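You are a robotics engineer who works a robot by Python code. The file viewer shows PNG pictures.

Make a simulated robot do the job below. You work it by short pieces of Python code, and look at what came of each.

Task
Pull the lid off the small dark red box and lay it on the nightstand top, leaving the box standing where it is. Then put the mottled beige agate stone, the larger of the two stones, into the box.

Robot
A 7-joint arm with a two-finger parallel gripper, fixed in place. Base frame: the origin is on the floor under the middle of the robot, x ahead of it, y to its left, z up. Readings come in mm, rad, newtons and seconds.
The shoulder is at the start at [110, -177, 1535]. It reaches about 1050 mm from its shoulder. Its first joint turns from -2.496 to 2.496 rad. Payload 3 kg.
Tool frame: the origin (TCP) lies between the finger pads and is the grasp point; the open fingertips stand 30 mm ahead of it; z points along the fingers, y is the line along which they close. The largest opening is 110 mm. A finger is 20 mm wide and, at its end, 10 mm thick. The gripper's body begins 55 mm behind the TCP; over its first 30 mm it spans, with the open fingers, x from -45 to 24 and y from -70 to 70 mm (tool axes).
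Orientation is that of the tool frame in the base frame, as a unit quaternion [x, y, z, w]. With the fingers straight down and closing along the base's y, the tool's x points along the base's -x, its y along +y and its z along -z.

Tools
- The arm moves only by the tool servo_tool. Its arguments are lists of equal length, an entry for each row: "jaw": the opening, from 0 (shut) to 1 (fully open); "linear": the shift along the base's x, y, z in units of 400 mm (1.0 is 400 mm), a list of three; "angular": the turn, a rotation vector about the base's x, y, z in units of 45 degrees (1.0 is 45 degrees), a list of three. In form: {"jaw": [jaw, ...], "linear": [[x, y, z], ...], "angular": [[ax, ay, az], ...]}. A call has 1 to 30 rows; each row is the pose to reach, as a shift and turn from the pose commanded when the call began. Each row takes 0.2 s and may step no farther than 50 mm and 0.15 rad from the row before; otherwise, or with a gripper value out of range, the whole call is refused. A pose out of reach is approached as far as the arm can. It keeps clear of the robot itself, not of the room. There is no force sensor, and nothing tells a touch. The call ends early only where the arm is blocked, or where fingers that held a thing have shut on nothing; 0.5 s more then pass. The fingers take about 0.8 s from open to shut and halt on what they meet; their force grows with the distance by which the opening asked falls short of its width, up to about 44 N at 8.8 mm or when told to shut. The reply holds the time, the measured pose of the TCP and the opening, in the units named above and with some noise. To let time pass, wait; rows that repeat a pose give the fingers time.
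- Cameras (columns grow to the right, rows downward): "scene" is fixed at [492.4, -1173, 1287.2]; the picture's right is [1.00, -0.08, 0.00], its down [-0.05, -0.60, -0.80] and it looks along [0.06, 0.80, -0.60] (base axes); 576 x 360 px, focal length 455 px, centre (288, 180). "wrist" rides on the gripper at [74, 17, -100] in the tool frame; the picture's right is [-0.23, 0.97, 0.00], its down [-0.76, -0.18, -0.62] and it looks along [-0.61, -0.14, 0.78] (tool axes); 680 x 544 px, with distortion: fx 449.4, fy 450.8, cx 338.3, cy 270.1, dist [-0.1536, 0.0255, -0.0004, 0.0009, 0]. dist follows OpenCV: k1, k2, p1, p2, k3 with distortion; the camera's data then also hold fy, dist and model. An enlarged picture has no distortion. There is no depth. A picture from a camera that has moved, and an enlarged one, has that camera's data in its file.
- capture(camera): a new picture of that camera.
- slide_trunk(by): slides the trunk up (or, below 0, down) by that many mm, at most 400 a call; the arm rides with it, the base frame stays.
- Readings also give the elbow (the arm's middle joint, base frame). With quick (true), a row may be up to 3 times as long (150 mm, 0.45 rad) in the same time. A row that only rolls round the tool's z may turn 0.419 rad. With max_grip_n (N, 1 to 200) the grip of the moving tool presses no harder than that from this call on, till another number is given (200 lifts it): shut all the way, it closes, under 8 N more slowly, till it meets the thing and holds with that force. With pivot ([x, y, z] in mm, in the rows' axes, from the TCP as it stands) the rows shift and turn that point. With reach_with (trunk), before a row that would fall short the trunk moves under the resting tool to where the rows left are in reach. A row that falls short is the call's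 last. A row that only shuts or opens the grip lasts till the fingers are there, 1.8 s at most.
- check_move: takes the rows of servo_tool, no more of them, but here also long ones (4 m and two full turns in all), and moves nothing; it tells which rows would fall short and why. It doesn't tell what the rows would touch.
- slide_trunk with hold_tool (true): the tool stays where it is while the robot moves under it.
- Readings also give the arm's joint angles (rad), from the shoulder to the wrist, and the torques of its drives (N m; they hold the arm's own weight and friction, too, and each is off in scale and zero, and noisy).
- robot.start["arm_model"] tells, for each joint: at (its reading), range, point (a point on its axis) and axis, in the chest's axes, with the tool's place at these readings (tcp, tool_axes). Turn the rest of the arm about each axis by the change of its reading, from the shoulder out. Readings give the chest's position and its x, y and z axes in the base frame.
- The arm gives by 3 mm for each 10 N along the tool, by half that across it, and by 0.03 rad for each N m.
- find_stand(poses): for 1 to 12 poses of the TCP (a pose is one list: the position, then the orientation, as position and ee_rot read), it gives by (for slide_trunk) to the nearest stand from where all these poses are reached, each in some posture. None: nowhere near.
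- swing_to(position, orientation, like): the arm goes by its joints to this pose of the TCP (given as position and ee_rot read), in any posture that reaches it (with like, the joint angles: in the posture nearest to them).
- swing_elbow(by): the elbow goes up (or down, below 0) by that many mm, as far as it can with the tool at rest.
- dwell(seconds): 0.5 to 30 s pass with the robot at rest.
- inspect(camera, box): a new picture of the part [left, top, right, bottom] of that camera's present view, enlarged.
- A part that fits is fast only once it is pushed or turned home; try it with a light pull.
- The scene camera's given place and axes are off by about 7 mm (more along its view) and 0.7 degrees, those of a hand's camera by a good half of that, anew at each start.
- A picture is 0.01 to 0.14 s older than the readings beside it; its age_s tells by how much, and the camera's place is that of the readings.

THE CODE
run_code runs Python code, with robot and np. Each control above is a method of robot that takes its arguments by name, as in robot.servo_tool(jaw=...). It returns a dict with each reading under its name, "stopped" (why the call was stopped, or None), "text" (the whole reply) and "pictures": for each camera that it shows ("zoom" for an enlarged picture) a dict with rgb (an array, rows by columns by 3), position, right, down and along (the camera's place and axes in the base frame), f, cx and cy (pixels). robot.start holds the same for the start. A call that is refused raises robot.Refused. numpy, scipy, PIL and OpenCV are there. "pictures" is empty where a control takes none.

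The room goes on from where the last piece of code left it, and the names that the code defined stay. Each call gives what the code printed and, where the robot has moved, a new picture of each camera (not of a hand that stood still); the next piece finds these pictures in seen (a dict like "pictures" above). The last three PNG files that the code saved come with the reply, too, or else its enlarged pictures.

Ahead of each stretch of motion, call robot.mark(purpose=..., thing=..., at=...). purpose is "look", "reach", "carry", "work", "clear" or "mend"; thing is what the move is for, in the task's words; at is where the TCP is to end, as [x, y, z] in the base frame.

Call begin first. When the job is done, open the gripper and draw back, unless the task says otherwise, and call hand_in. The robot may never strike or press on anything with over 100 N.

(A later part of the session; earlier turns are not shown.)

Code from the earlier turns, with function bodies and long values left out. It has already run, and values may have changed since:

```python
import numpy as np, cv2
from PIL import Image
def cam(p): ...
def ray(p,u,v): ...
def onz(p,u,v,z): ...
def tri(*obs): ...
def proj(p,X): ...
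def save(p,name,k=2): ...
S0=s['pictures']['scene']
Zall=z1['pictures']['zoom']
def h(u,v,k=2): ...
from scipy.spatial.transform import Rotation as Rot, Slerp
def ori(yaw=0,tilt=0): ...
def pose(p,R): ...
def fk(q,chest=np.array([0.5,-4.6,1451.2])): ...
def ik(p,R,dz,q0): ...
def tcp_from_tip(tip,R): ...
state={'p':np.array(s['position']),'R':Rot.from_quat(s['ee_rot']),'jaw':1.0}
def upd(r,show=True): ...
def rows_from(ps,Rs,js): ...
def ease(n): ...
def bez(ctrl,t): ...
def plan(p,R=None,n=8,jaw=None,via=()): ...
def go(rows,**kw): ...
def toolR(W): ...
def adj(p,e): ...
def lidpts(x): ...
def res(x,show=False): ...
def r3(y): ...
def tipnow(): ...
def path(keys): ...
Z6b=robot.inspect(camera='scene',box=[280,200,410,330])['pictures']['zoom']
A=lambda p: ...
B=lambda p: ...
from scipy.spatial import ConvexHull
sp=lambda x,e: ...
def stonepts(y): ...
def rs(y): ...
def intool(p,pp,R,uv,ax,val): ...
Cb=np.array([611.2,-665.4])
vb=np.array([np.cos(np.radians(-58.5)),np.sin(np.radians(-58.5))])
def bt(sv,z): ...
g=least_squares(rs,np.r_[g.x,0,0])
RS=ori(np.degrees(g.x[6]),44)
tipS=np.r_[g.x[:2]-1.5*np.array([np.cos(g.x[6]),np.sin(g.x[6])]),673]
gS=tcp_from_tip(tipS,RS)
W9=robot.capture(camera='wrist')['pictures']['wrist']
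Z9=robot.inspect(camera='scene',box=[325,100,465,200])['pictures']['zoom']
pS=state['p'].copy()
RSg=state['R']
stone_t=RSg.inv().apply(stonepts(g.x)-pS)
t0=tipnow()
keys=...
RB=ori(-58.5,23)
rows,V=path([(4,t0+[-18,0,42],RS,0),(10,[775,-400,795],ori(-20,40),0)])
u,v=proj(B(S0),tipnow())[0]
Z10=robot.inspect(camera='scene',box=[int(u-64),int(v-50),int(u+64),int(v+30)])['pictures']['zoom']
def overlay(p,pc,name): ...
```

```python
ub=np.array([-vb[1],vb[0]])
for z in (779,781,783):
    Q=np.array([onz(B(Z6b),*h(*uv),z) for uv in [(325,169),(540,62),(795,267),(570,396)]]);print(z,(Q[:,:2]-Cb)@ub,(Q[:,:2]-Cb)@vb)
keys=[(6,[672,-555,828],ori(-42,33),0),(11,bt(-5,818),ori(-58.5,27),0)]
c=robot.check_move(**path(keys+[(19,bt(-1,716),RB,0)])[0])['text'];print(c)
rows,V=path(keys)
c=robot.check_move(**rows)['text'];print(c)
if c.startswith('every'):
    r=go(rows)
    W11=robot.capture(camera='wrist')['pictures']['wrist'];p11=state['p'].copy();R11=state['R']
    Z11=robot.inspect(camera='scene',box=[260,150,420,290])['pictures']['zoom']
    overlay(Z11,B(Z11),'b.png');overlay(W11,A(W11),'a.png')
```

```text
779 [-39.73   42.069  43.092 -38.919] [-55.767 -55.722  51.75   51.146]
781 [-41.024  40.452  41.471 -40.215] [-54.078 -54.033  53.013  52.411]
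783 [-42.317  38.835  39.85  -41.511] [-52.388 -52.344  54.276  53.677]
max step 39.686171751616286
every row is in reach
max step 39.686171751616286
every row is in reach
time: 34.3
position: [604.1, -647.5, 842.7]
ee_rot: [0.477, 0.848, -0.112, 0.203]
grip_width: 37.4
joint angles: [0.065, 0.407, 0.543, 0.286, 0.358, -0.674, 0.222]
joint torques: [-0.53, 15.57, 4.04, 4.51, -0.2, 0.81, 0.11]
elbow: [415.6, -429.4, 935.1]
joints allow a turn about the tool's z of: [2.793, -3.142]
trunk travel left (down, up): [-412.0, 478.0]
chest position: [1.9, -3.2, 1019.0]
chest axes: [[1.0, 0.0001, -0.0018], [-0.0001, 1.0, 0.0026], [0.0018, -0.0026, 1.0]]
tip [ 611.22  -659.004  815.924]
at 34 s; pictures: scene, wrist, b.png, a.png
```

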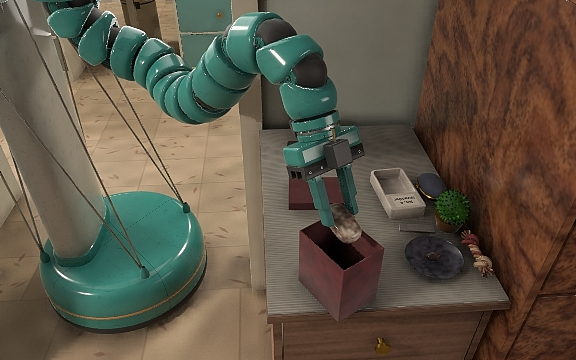

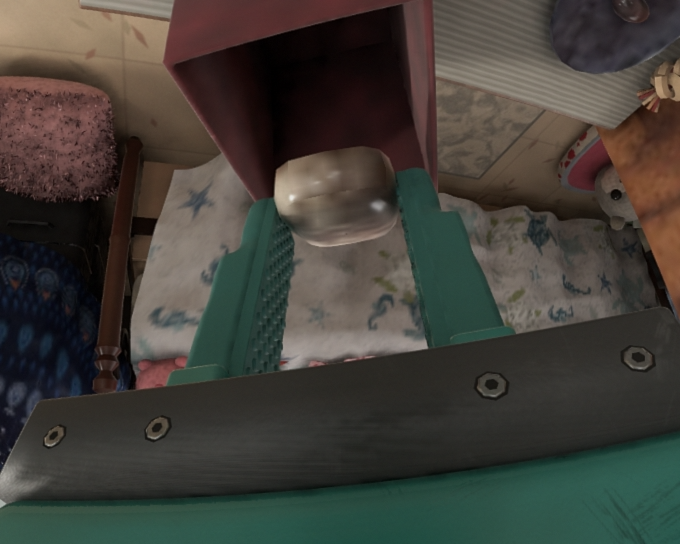

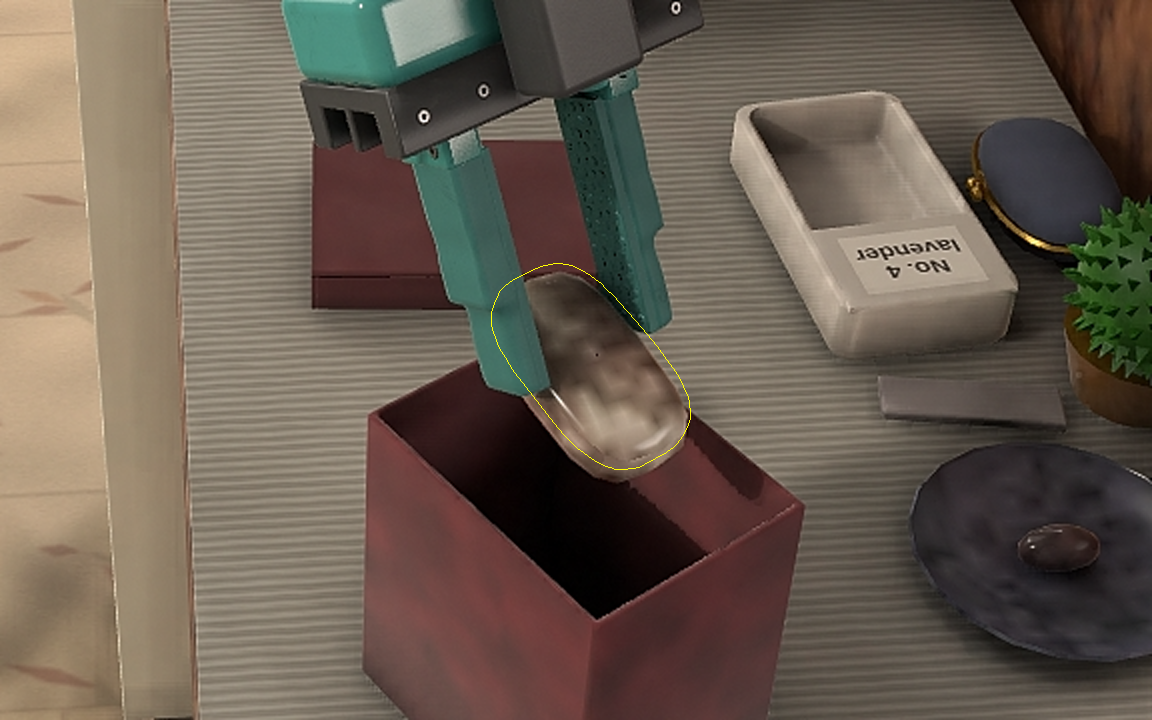

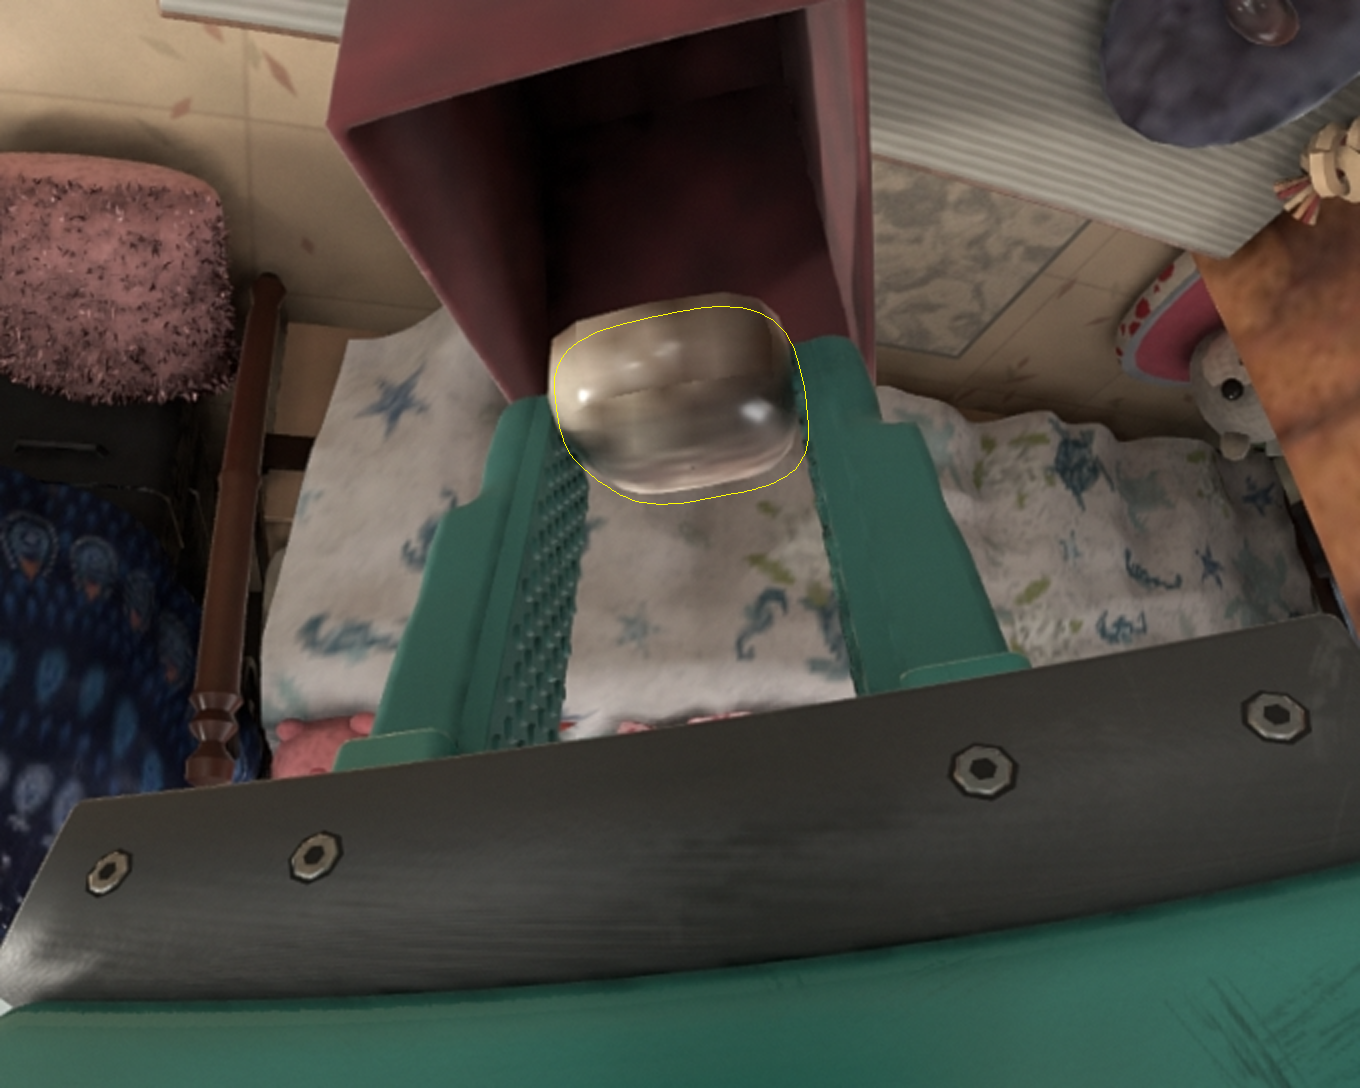

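```python
for uv in [(497,420),(483,490),(443,517),(417,590),(372,738),(337,765),(860,350),(882,420),(917,426),(950,520),(1003,653),(1028,665),(492,745),(862,690)]:
    print(uv,intool(A(W11),p11,R11,h(*uv),0,9),intool(A(W11),p11,R11,h(*uv),0,11))
for uv in [(326,126),(347,130),(805,9),(865,0),(876,385),(508,402)]:
    Q=onz(A(W11),*h(*uv),781.5);print(uv,(Q[:2]-Cb)@ub,(Q[:2]-Cb)@vb)
print('tip',(tipnow()[:2]-Cb)@ub,(tipnow()[:2]-Cb)@vb)
wz=robot.inspect(camera='wrist',box=[150,0,450,240])['pictures']['zoom']
im=(255*(wz['rgb']/255.)**0.5).astype(np.uint8);Image.fromarray(im).resize((1360,1088),Image.LANCZOS).save('a.png')
```

```text
(497, 420) [  9.    -31.865  26.972] [ 11.    -30.51   23.166]
(483, 490) [  9.    -30.642   6.204] [ 11.    -29.323   3.007]
(443, 517) [  9.    -36.032   1.153] [ 11.    -34.555  -1.897]
(417, 590) [  9.    -36.355 -14.82 ] [ 11.    -34.868 -17.402]
(372, 738) [  9.    -36.074 -39.833] [ 11.    -34.596 -41.682]
(337, 765) [  9.    -39.542 -43.106] [ 11.    -37.962 -44.86 ]
(860, 350) [ 9.    28.79  25.293] [11.    28.369 21.537]
(882, 420) [ 9.    28.253  3.998] [11.    27.848  0.865]
(917, 426) [ 9.    32.476  0.888] [11.    31.947 -2.154]
(950, 520) [  9.     31.86  -20.033] [ 11.     31.349 -22.463]
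(1003, 653) [  9.     31.984 -41.823] [ 11.     31.47  -43.615]
(1028, 665) [  9.     33.871 -43.919] [ 11.     33.301 -45.649]
(492, 745) [  9.    -21.065 -43.228] [ 11.    -20.026 -44.978]
(862, 690) [  9.     17.593 -43.459] [ 11.     17.5   -45.203]
(326, 126) -40.932203060130476 -54.71957046533816
(347, 130) -38.29248193312801 -52.89636580716577
(805, 9) 32.91563806244094 -52.622756061532066
(865, 0) 41.662121924775114 -52.003850149896806
(876, 385) 41.6076564111597 49.08393236875839
(508, 402) -41.35027982986743 25.310833595288084
tip 3.3593493251892768 -5.442818118705087
at 34 s; pictures: a.png
```

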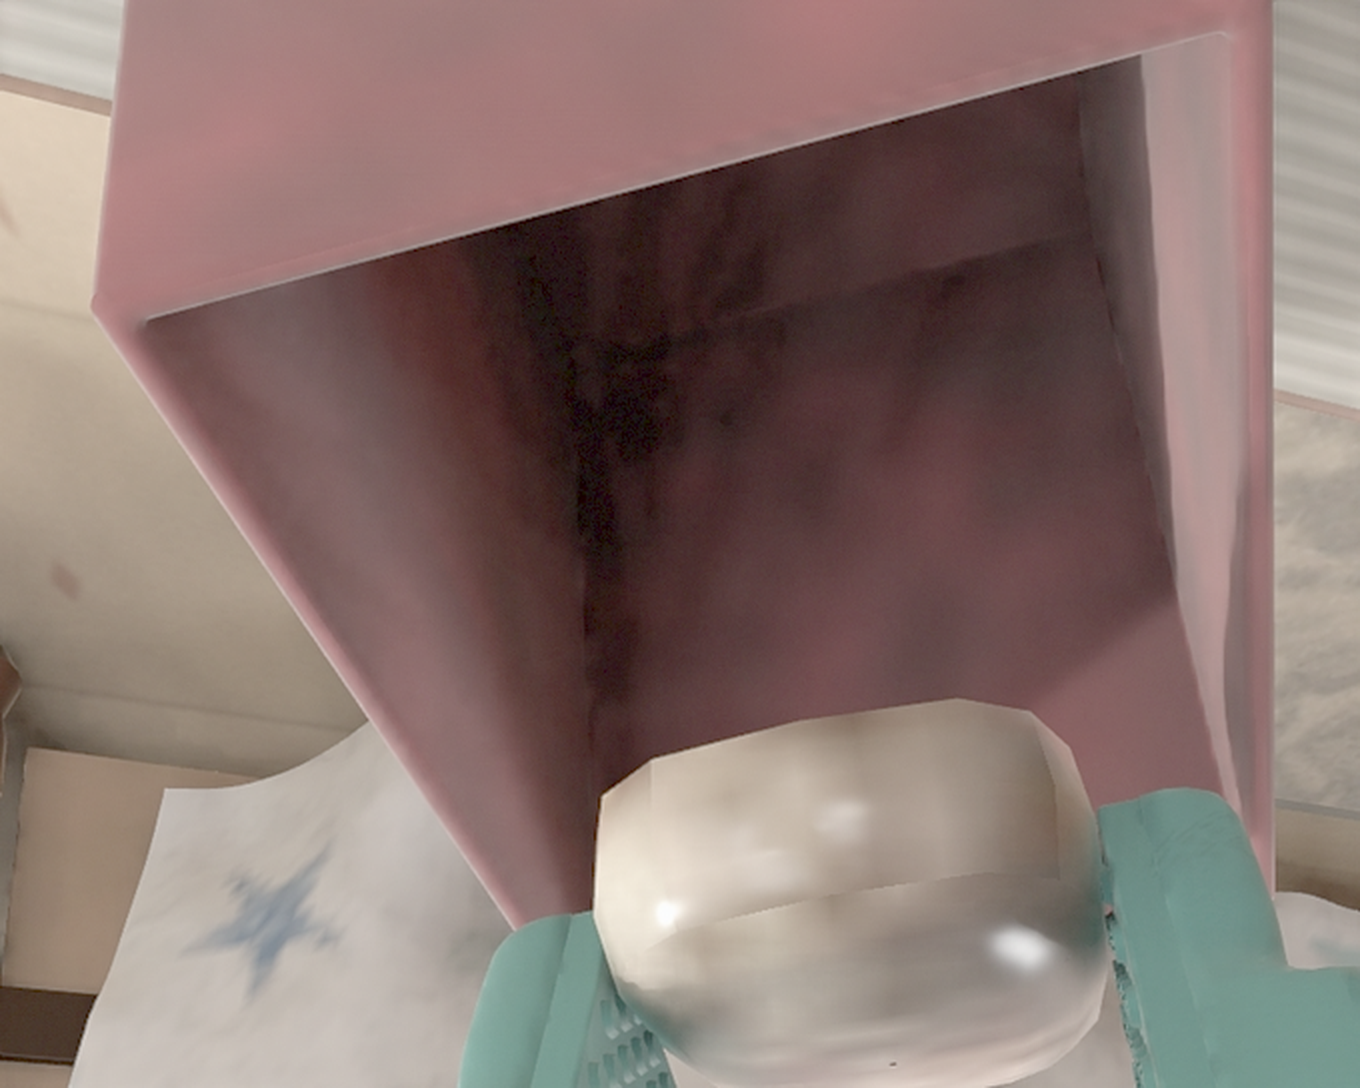

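```python
ps=[]
for i in range(5):
    c=robot.capture(camera='wrist')
    if 'position' in c: ps.append(c['position'])
print(ps)
if ps: state['p']=np.mean(ps+[list(state['p'])],0)
tb=bt(0,720);tb[:2]+=0.5*ub
rows=plan(tcp_from_tip(tb,RB),RB,n=9)
c=robot.check_move(**rows)['text'];print(c)
if c.startswith('every'):
    r=go(rows)
    W12=robot.capture(camera='wrist')['pictures']['wrist'];p12=state['p'].copy();R12=state['R']
    Z12=robot.inspect(camera='scene',box=[280,200,410,330])['pictures']['zoom']
    save(W12,'a.png');save(Z12,'b.png')
    print('tip',(tipnow()[:2]-Cb)@ub,(tipnow()[:2]-Cb)@vb)
```

```text
[]
every row is in reach
time: 36.3
position: [603.9, -656.1, 747.3]
ee_rot: [0.481, 0.854, -0.1, 0.174]
grip_width: 37.4
joint angles: [0.063, 0.361, 0.539, 0.25, 0.429, -0.618, 0.248]
joint torques: [-0.68, 16.9, 6.06, 5.11, -0.06, 0.67, 0.11]
elbow: [411.4, -433.4, 885.6]
joints allow a turn about the tool's z of: [2.793, -3.316]
trunk travel left (down, up): [-412.0, 478.0]
chest position: [1.9, -3.3, 1019.0]
chest axes: [[1.0, 0.0, -0.0018], [0.0, 1.0, 0.0027], [0.0018, -0.0027, 1.0]]
tip [ 609.924 -666.236  719.714]
tip -1.5247511206478097 0.046092291008711685
at 36 s; pictures: scene, wrist, a.png, b.png
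```

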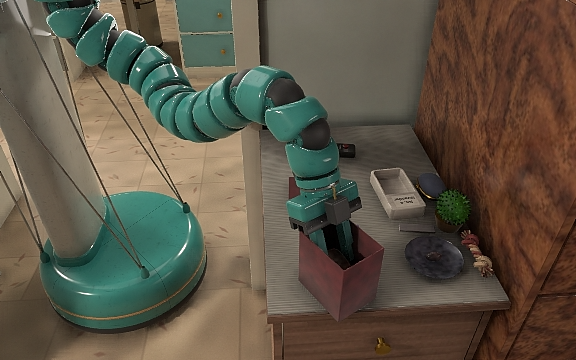

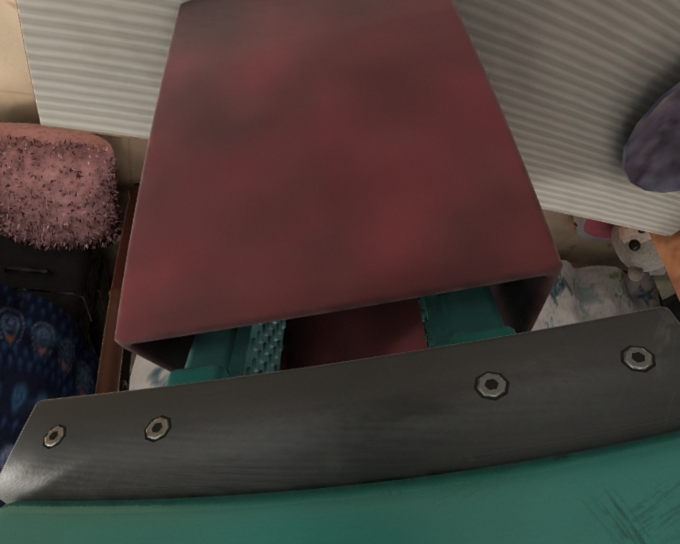

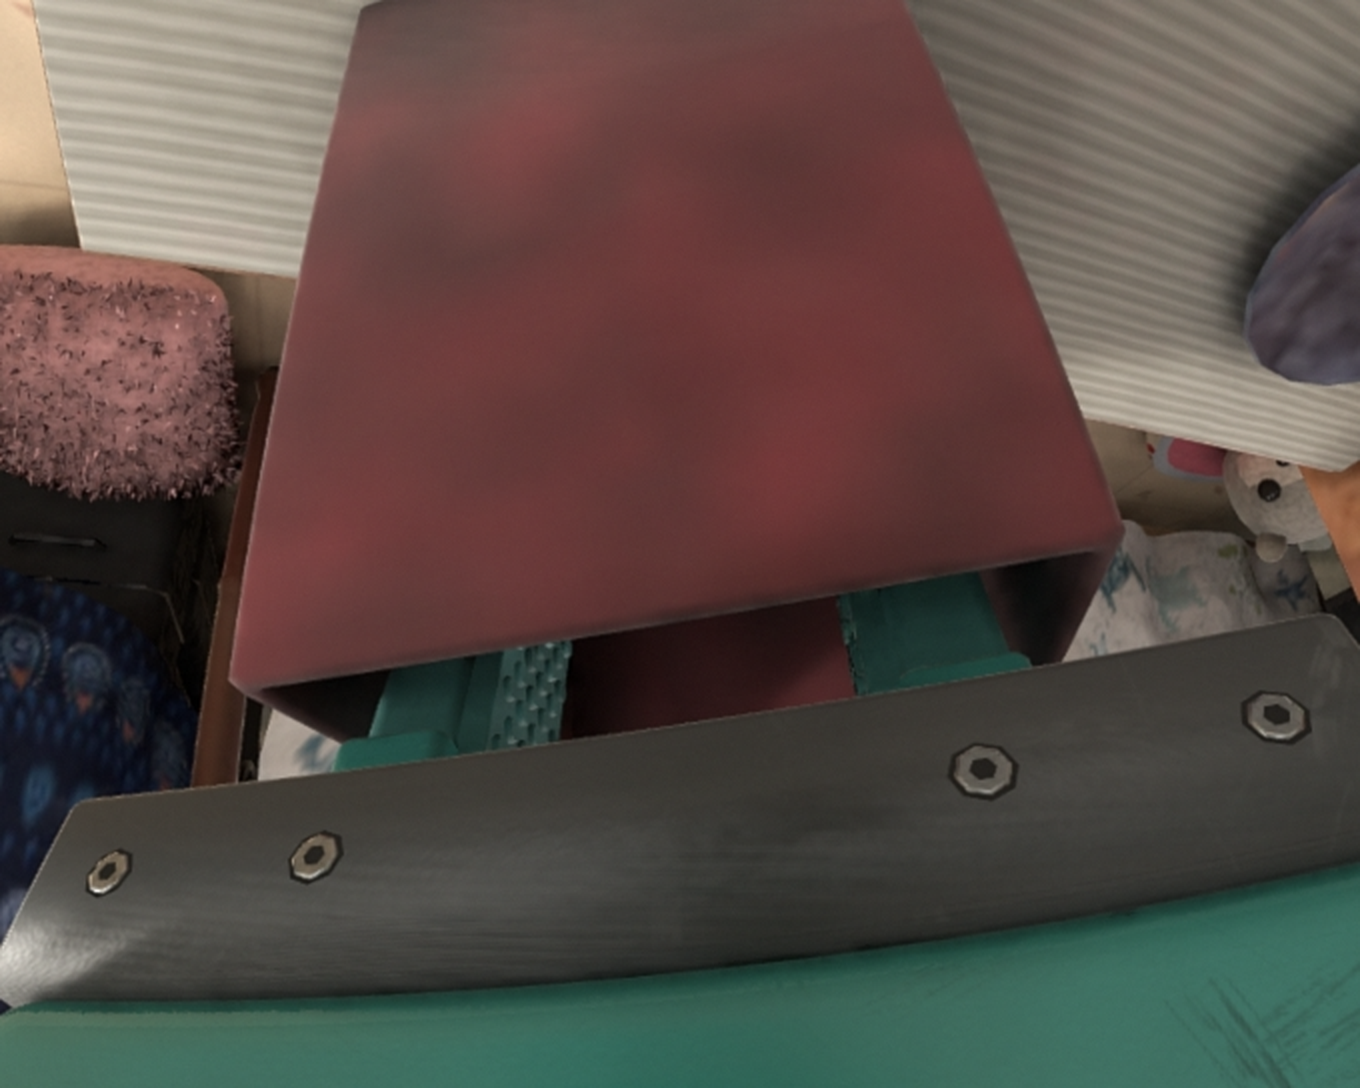

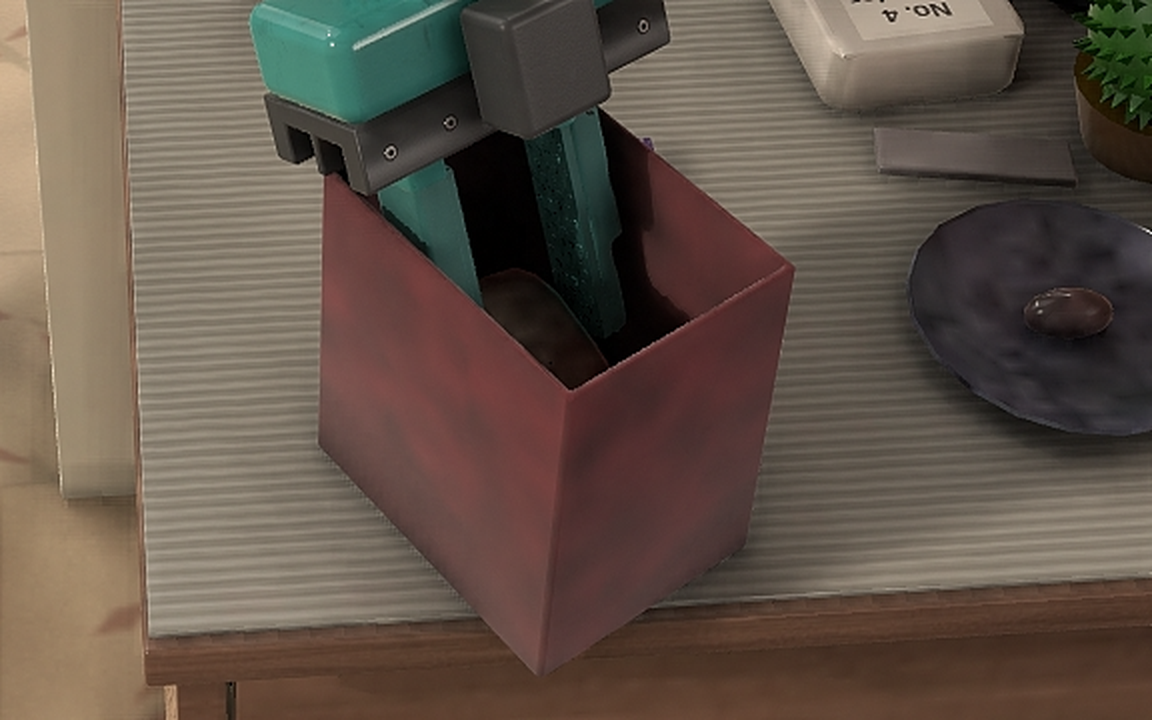

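```python
for z in (780,782):
    Q=np.array([onz(A(W12),*h(*uv),z) for uv in [(230,683),(1124,530)]]);print(R12.inv().apply(Q-p12))
r=go(dict(jaw=[0.0]*3,linear=[[0,0,0]]*3,angular=[[0,0,0]]*3),max_grip_n=1.5)
Z13=robot.inspect(camera='scene',box=[280,200,410,330])['pictures']['zoom']
def bright(p,name,gm=0.55):
    im=Image.fromarray((255*(p['rgb']/255.)**gm).astype(np.uint8));im.resize((im.width*2,im.height*2),Image.LANCZOS).save(name)
bright(Z13,'b.png')
```

```text
[[ 25.297 -40.369 -46.224]
 [ 24.967  42.45  -46.39 ]]
[[ 28.433 -36.932 -49.753]
 [ 28.123  40.793 -49.908]]
time: 37.3
position: [603.9, -656.3, 747.3]
ee_rot: [0.479, 0.854, -0.103, 0.172]
grip_width: 38.1
joint angles: [0.063, 0.361, 0.538, 0.25, 0.421, -0.618, 0.244]
joint torques: [0.23, 14.98, 5.73, 5.1, -0.22, 0.67, 0.1]
elbow: [410.3, -435.8, 879.0]
joints allow a turn about the tool's z of: [2.793, -3.316]
trunk travel left (down, up): [-412.0, 478.0]
chest position: [1.9, -3.2, 1019.0]
chest axes: [[1.0, 0.0, -0.0018], [0.0, 1.0, 0.0027], [0.0018, -0.0027, 1.0]]
tip [ 609.759 -666.532  719.714]
at 37 s; pictures: scene, wrist, b.png
```

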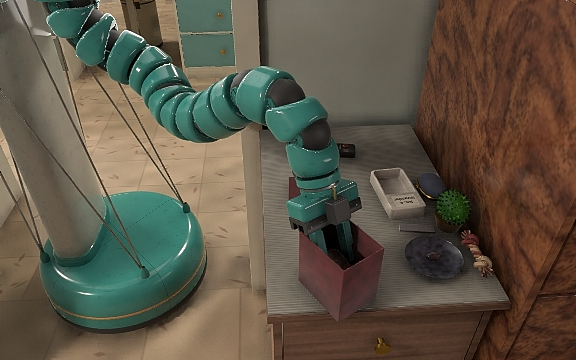

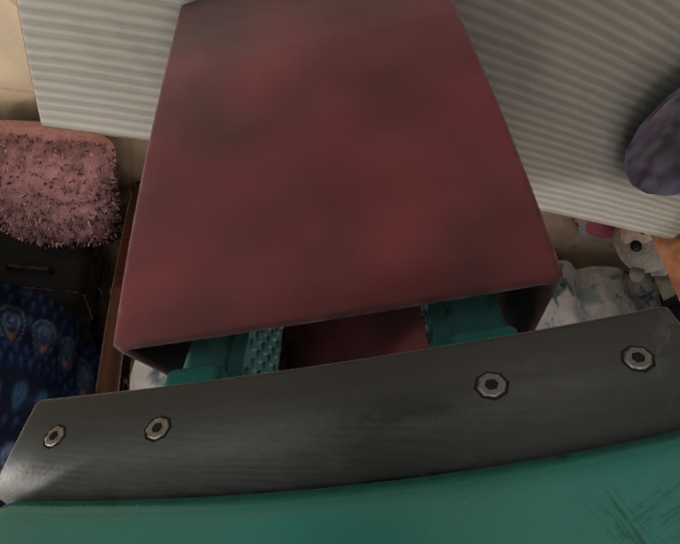

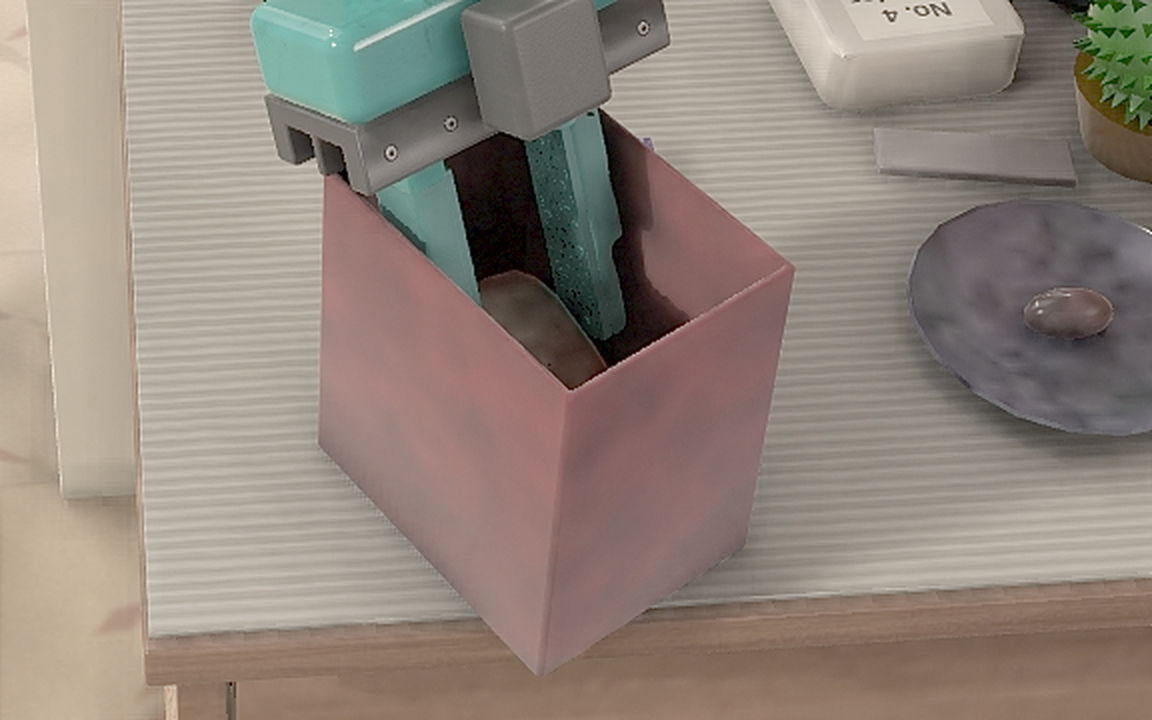

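```python
Rend=ori(-58.5,28);tend=bt(-22,850)
robot.mark(purpose='clear',thing='mottled beige agate stone',at=tcp_from_tip(tend,Rend).tolist())
d=(np.r_[2.2*ub,0]/400).tolist()
r=go(dict(jaw=[42/110]*3,linear=[d]*3,angular=[[0,0,0]]*3))
Z14=robot.inspect(camera='scene',box=[280,200,410,330])['pictures']['zoom']
bright(Z14,'b.png')
```

```text
time: 38.8
position: [605.3, -653.8, 747.2]
ee_rot: [0.48, 0.854, -0.101, 0.176]
grip_width: 40.4
joint angles: [0.059, 0.36, 0.539, 0.251, 0.428, -0.616, 0.251]
joint torques: [0.06, 14.3, 5.01, 3.73, -0.13, 0.3, 0.04]
elbow: [409.6, -435.5, 882.1]
joints allow a turn about the tool's z of: [2.793, -3.316]
trunk travel left (down, up): [-412.0, 478.0]
chest position: [1.9, -3.1, 1019.0]
chest axes: [[1.0, 0.0, -0.0017], [0.0, 1.0, 0.0026], [0.0017, -0.0026, 1.0]]
tip [ 611.404 -664.035  719.668]
at 39 s; pictures: scene, wrist, b.png
```

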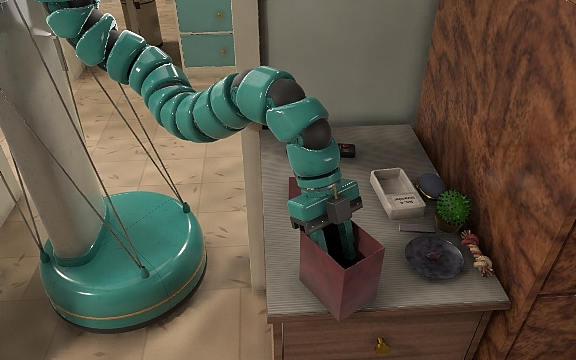

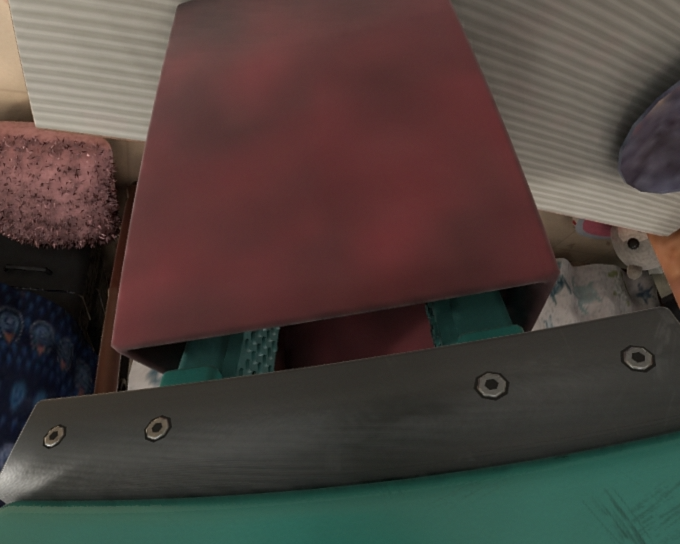

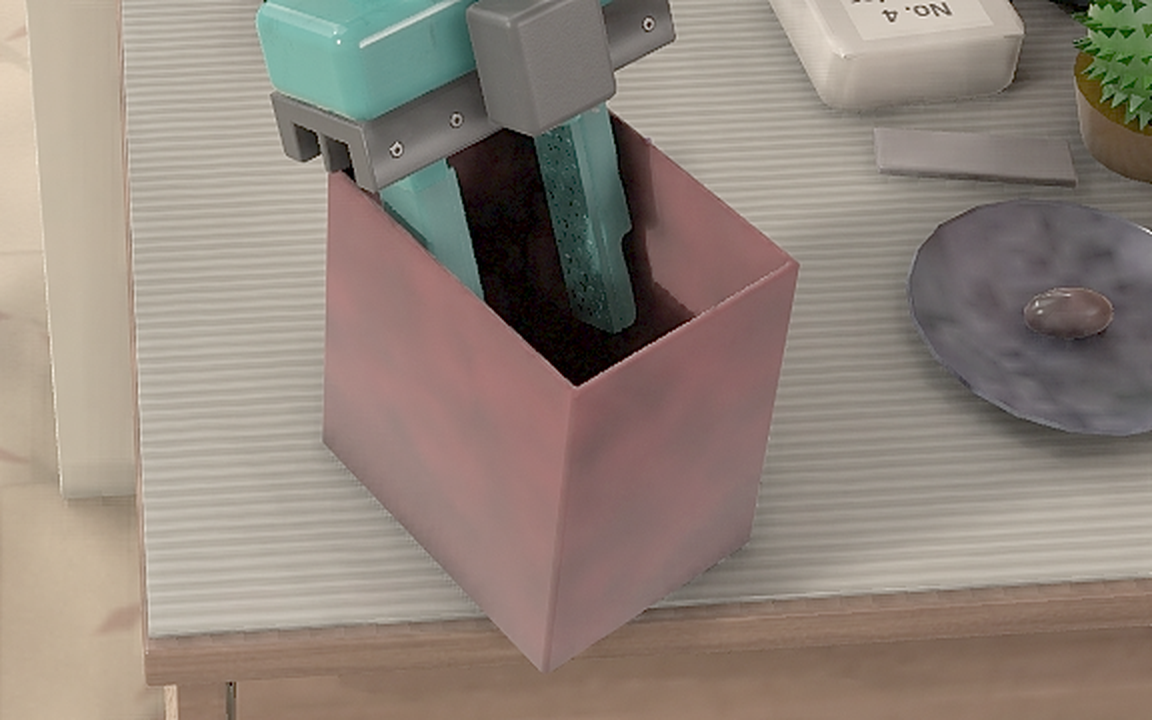

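```python
r=go(dict(jaw=[28/110],linear=[[0,0,0]],angular=[[0,0,0]]),max_grip_n=200)
t0=tipnow()
rows,V=path([(4,t0+[0,0,48],ori(-58.5,24),28/110),(8,t0+[0,0,112],ori(-58.5,27),28/110)])
c=robot.check_move(**rows)['text'];print(c)
if r['grip_width']<33 and c.startswith('every'):
    r=go(rows)
    W15=robot.capture(camera='wrist')['pictures']['wrist']
    Z15=robot.inspect(camera='scene',box=[280,200,410,330])['pictures']['zoom']
    bright(W15,'a.png');save(Z15,'b.png')
```

```text
time: 39.6
position: [605.2, -653.6, 746.8]
ee_rot: [0.48, 0.854, -0.101, 0.175]
grip_width: 28.6
joint angles: [0.059, 0.36, 0.538, 0.25, 0.428, -0.616, 0.251]
joint torques: [-0.13, 14.23, 5.2, 3.54, -0.09, 0.27, 0.08]
elbow: [409.6, -435.5, 882.1]
joints allow a turn about the tool's z of: [2.793, -3.316]
trunk travel left (down, up): [-412.0, 478.0]
chest position: [1.9, -3.1, 1019.0]
chest axes: [[1.0, 0.0, -0.0017], [0.0, 1.0, 0.0026], [0.0017, -0.0026, 1.0]]
tip [ 611.255 -663.81   719.248]
max step 20.922904711545492
every row is in reach
time: 41.6
position: [603.0, -653.3, 858.1]
ee_rot: [0.474, 0.849, -0.114, 0.204]
grip_width: 28.6
joint angles: [0.052, 0.429, 0.534, 0.272, 0.288, -0.672, 0.162]
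joint torques: [0.17, 13.78, 2.97, 3.07, -0.19, 0.29, 0.06]
elbow: [424.2, -428.9, 947.1]
joints allow a turn about the tool's z of: [2.967, -3.142]
trunk travel left (down, up): [-412.0, 478.0]
chest position: [1.5, -2.1, 1018.6]
chest axes: [[1.0, -0.0002, -0.0017], [0.0002, 1.0, 0.0025], [0.0017, -0.0025, 1.0]]
tip [ 610.149 -664.908  831.376]
at 42 s; pictures: scene, wrist, a.png, b.png
```

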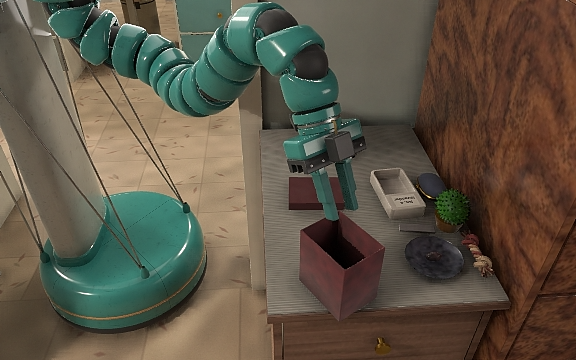

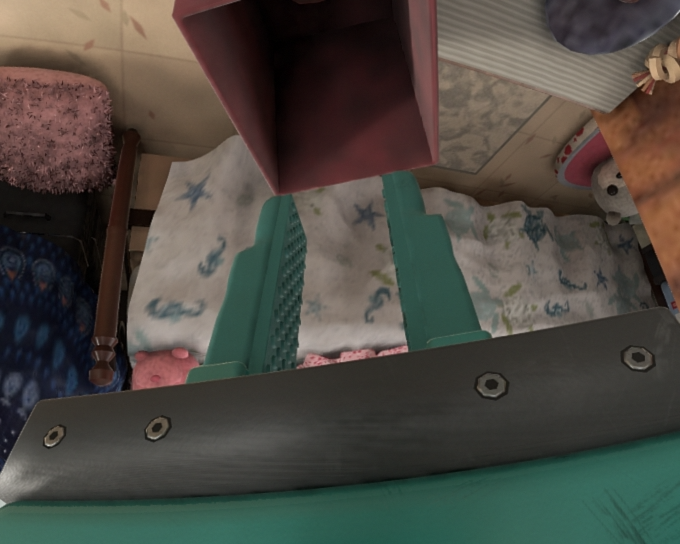

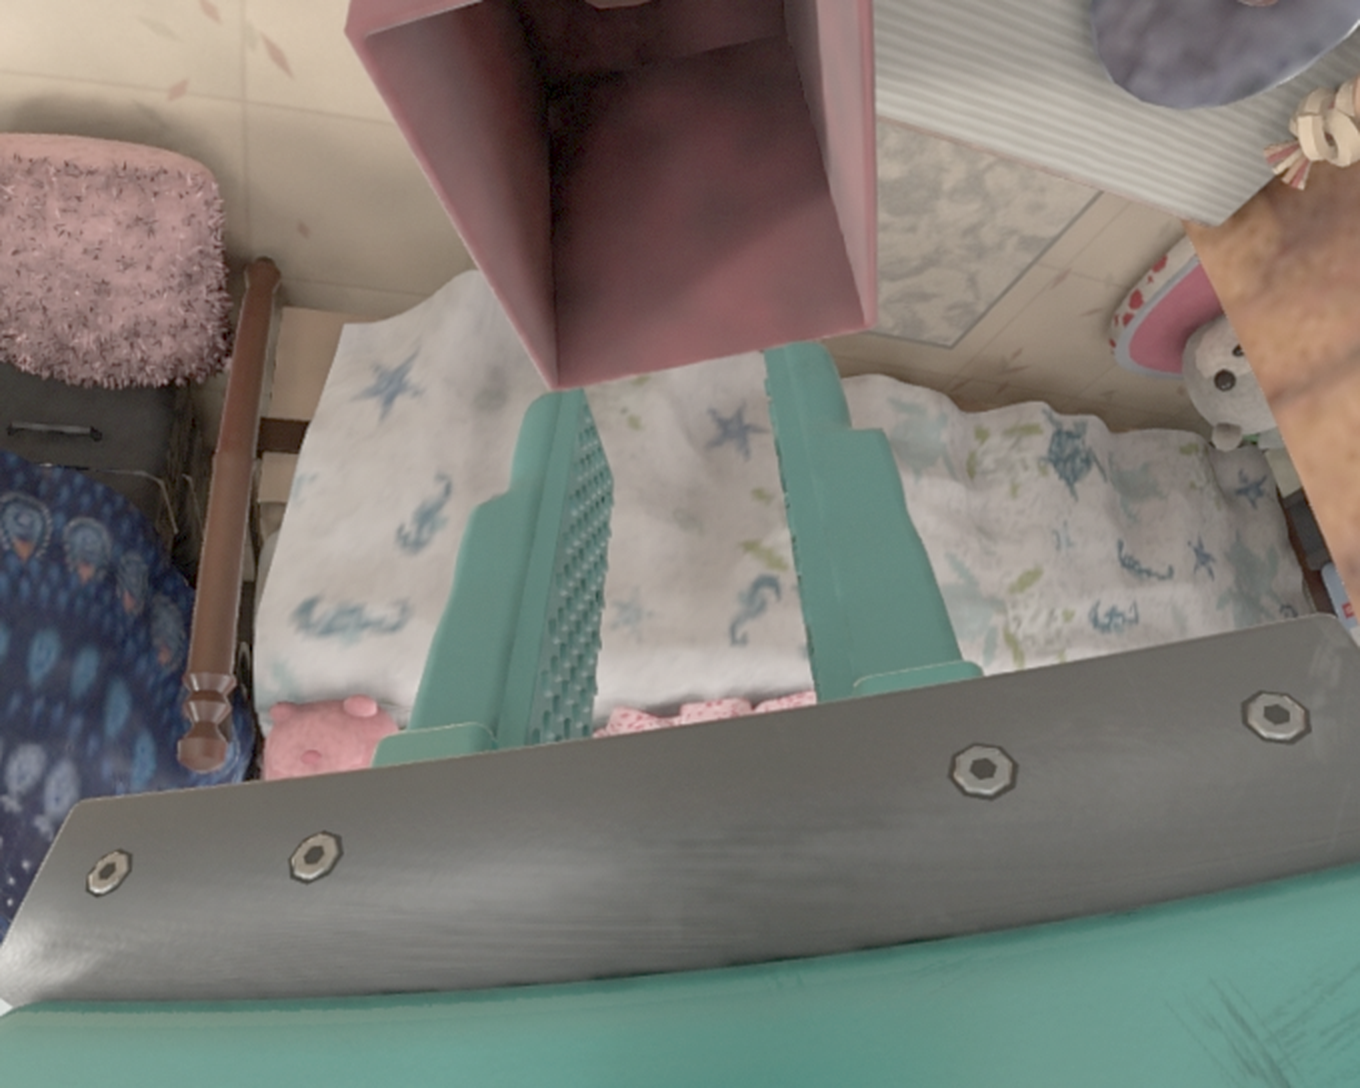

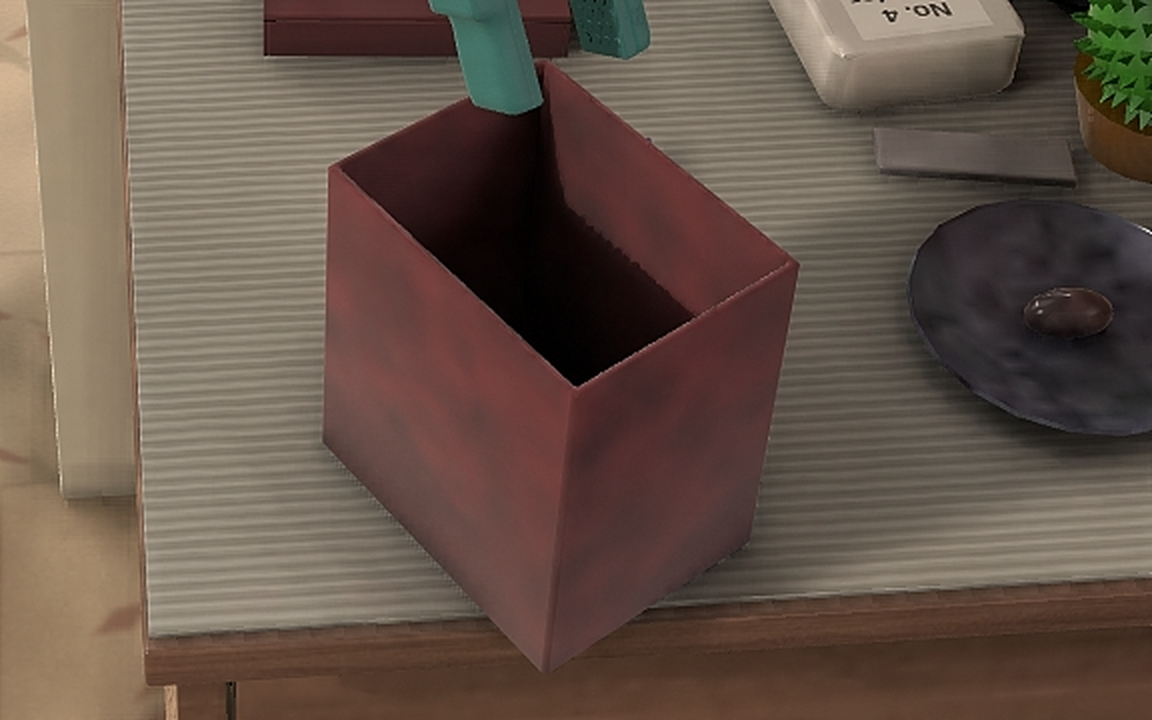

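```python
wz=robot.inspect(camera='wrist',box=[250,0,410,128])['pictures']['zoom'];bright(wz,'a.png',0.45)
Rend=ori(-58.5,40);pend=tcp_from_tip(bt(-40,885),Rend)
rows=plan(pend,Rend,n=7,jaw=1.0)
c=robot.check_move(**rows)['text'];print(c)
if c.startswith('every'):
    robot.mark(purpose='clear',thing='small dark red box',at=pend.tolist())
    r=go(rows)
    Ze=robot.inspect(camera='scene',box=[250,110,530,340])['pictures']['zoom']
    Image.fromarray(np.vstack([Zall['rgb'],Ze['rgb']])).resize((864,1080),Image.LANCZOS).save('b.png')
```

```text
would fall short: row 5, 6, 7 (row 5: joint 3, 6 at its end (1 is at the shoulder); short by 13.0 mm and 0.035 rad; another posture of the arm reaches the last pose; with reach_with the robot looks for a place from which the rows are in reach)
at 42 s; pictures: scene, wrist, a.png
```

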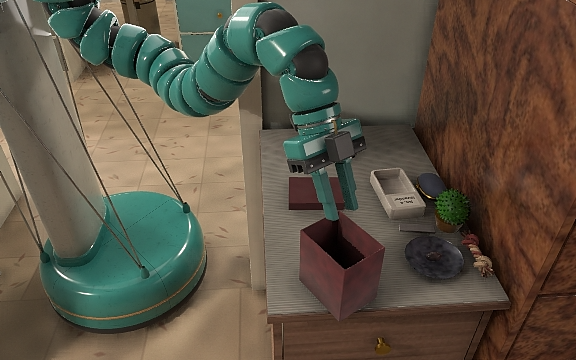

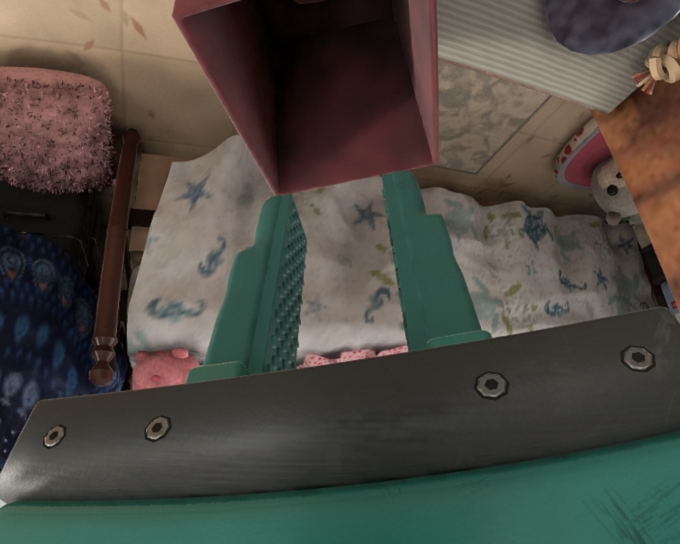

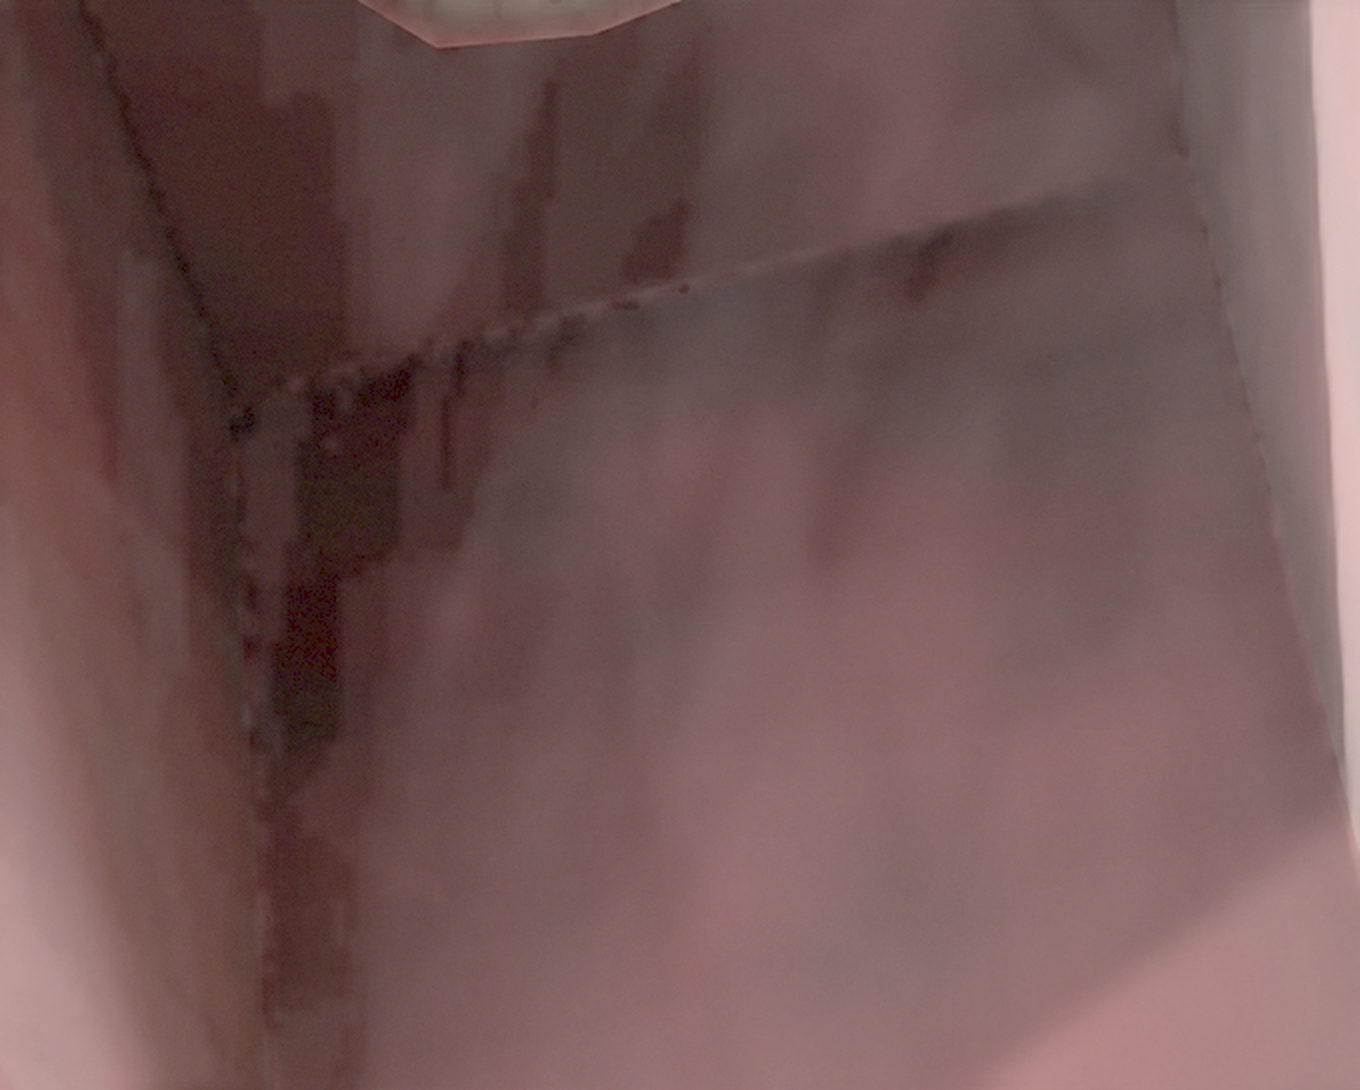

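```python
for sv,z,t in [(-10,900,42),(-10,900,48),(0,895,48)]:
    Rend=ori(-58.5,t);pend=tcp_from_tip(bt(sv,z),Rend)
    rows=plan(pend,Rend,n=7,jaw=1.0);rows['jaw']=[1.0]*7
    c=robot.check_move(**rows)['text'];print(c)
    if c.startswith('every'):
        robot.mark(purpose='clear',thing='small dark red box',at=pend.tolist())
        r=go(rows)
        Ze=robot.inspect(camera='scene',box=[250,110,530,340])['pictures']['zoom']
        Image.fromarray(np.vstack([Zall['rgb'],Ze['rgb']])).resize((864,1080),Image.LANCZOS).save('b.png')
        break
```

```text
every row is in reach
time: 43.4
position: [597.2, -639.6, 923.1]
ee_rot: [0.456, 0.814, -0.175, 0.313]
grip_width: 109.8
joint angles: [0.164, 0.375, 0.562, 0.391, 0.506, -0.686, 0.377]
joint torques: [-0.2, 14.11, 3.69, 2.62, -0.57, 0.52, 0.0]
elbow: [381.7, -436.9, 941.3]
joints allow a turn about the tool's z of: [2.618, -3.316]
trunk travel left (down, up): [-412.0, 478.0]
chest position: [1.8, -2.7, 1019.3]
chest axes: [[1.0, 0.0, -0.0016], [0.0, 1.0, 0.0026], [0.0016, -0.0026, 1.0]]
tip [ 607.708 -656.726  900.822]
at 43 s; pictures: scene, wrist, b.png
```

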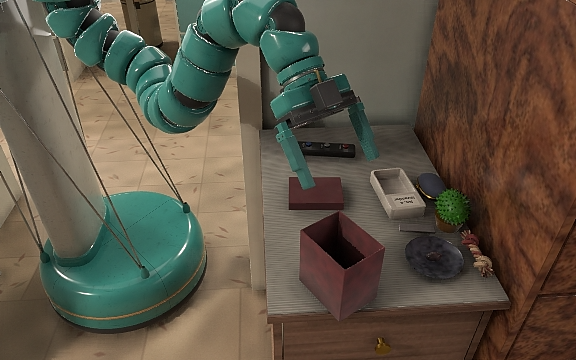

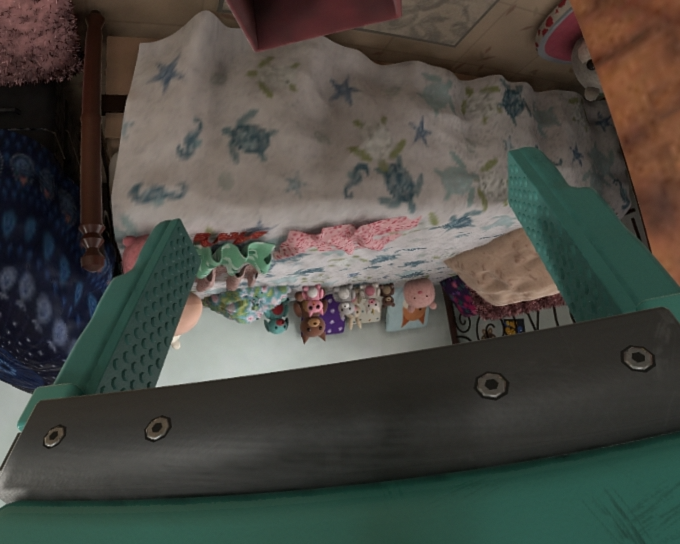

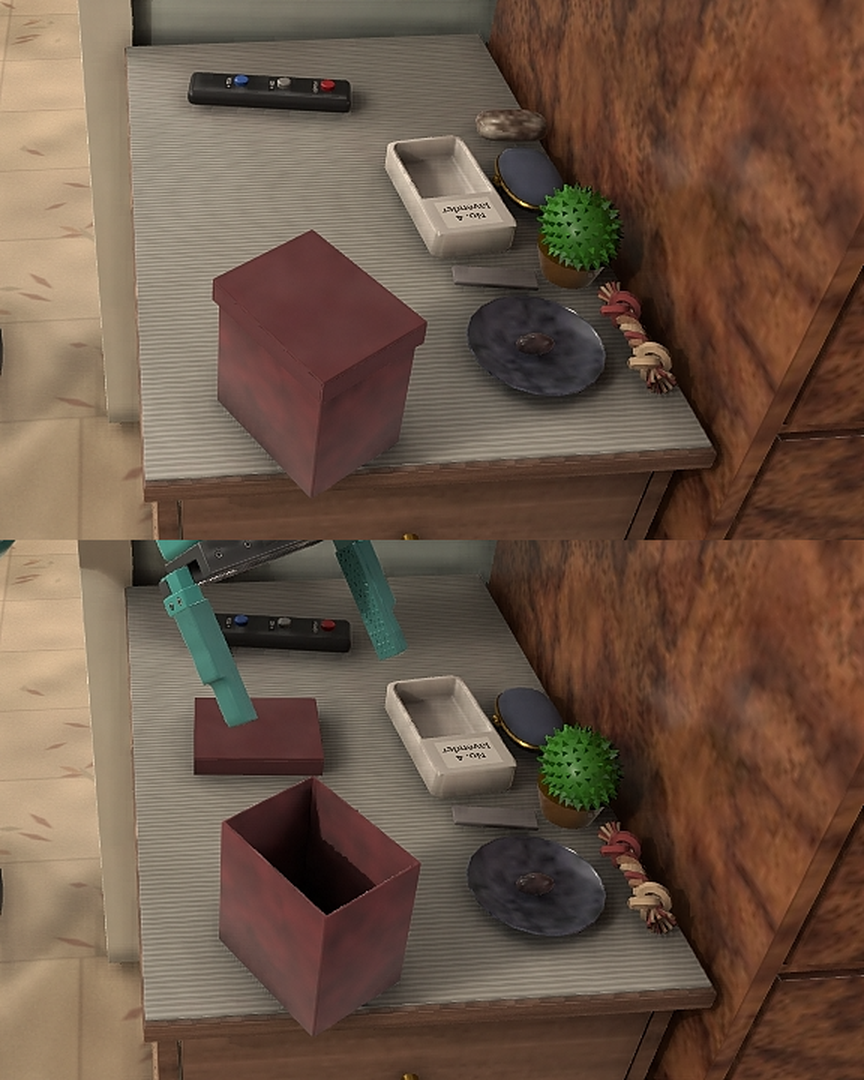

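Request:
hand_in()

```text
Handed in.
```

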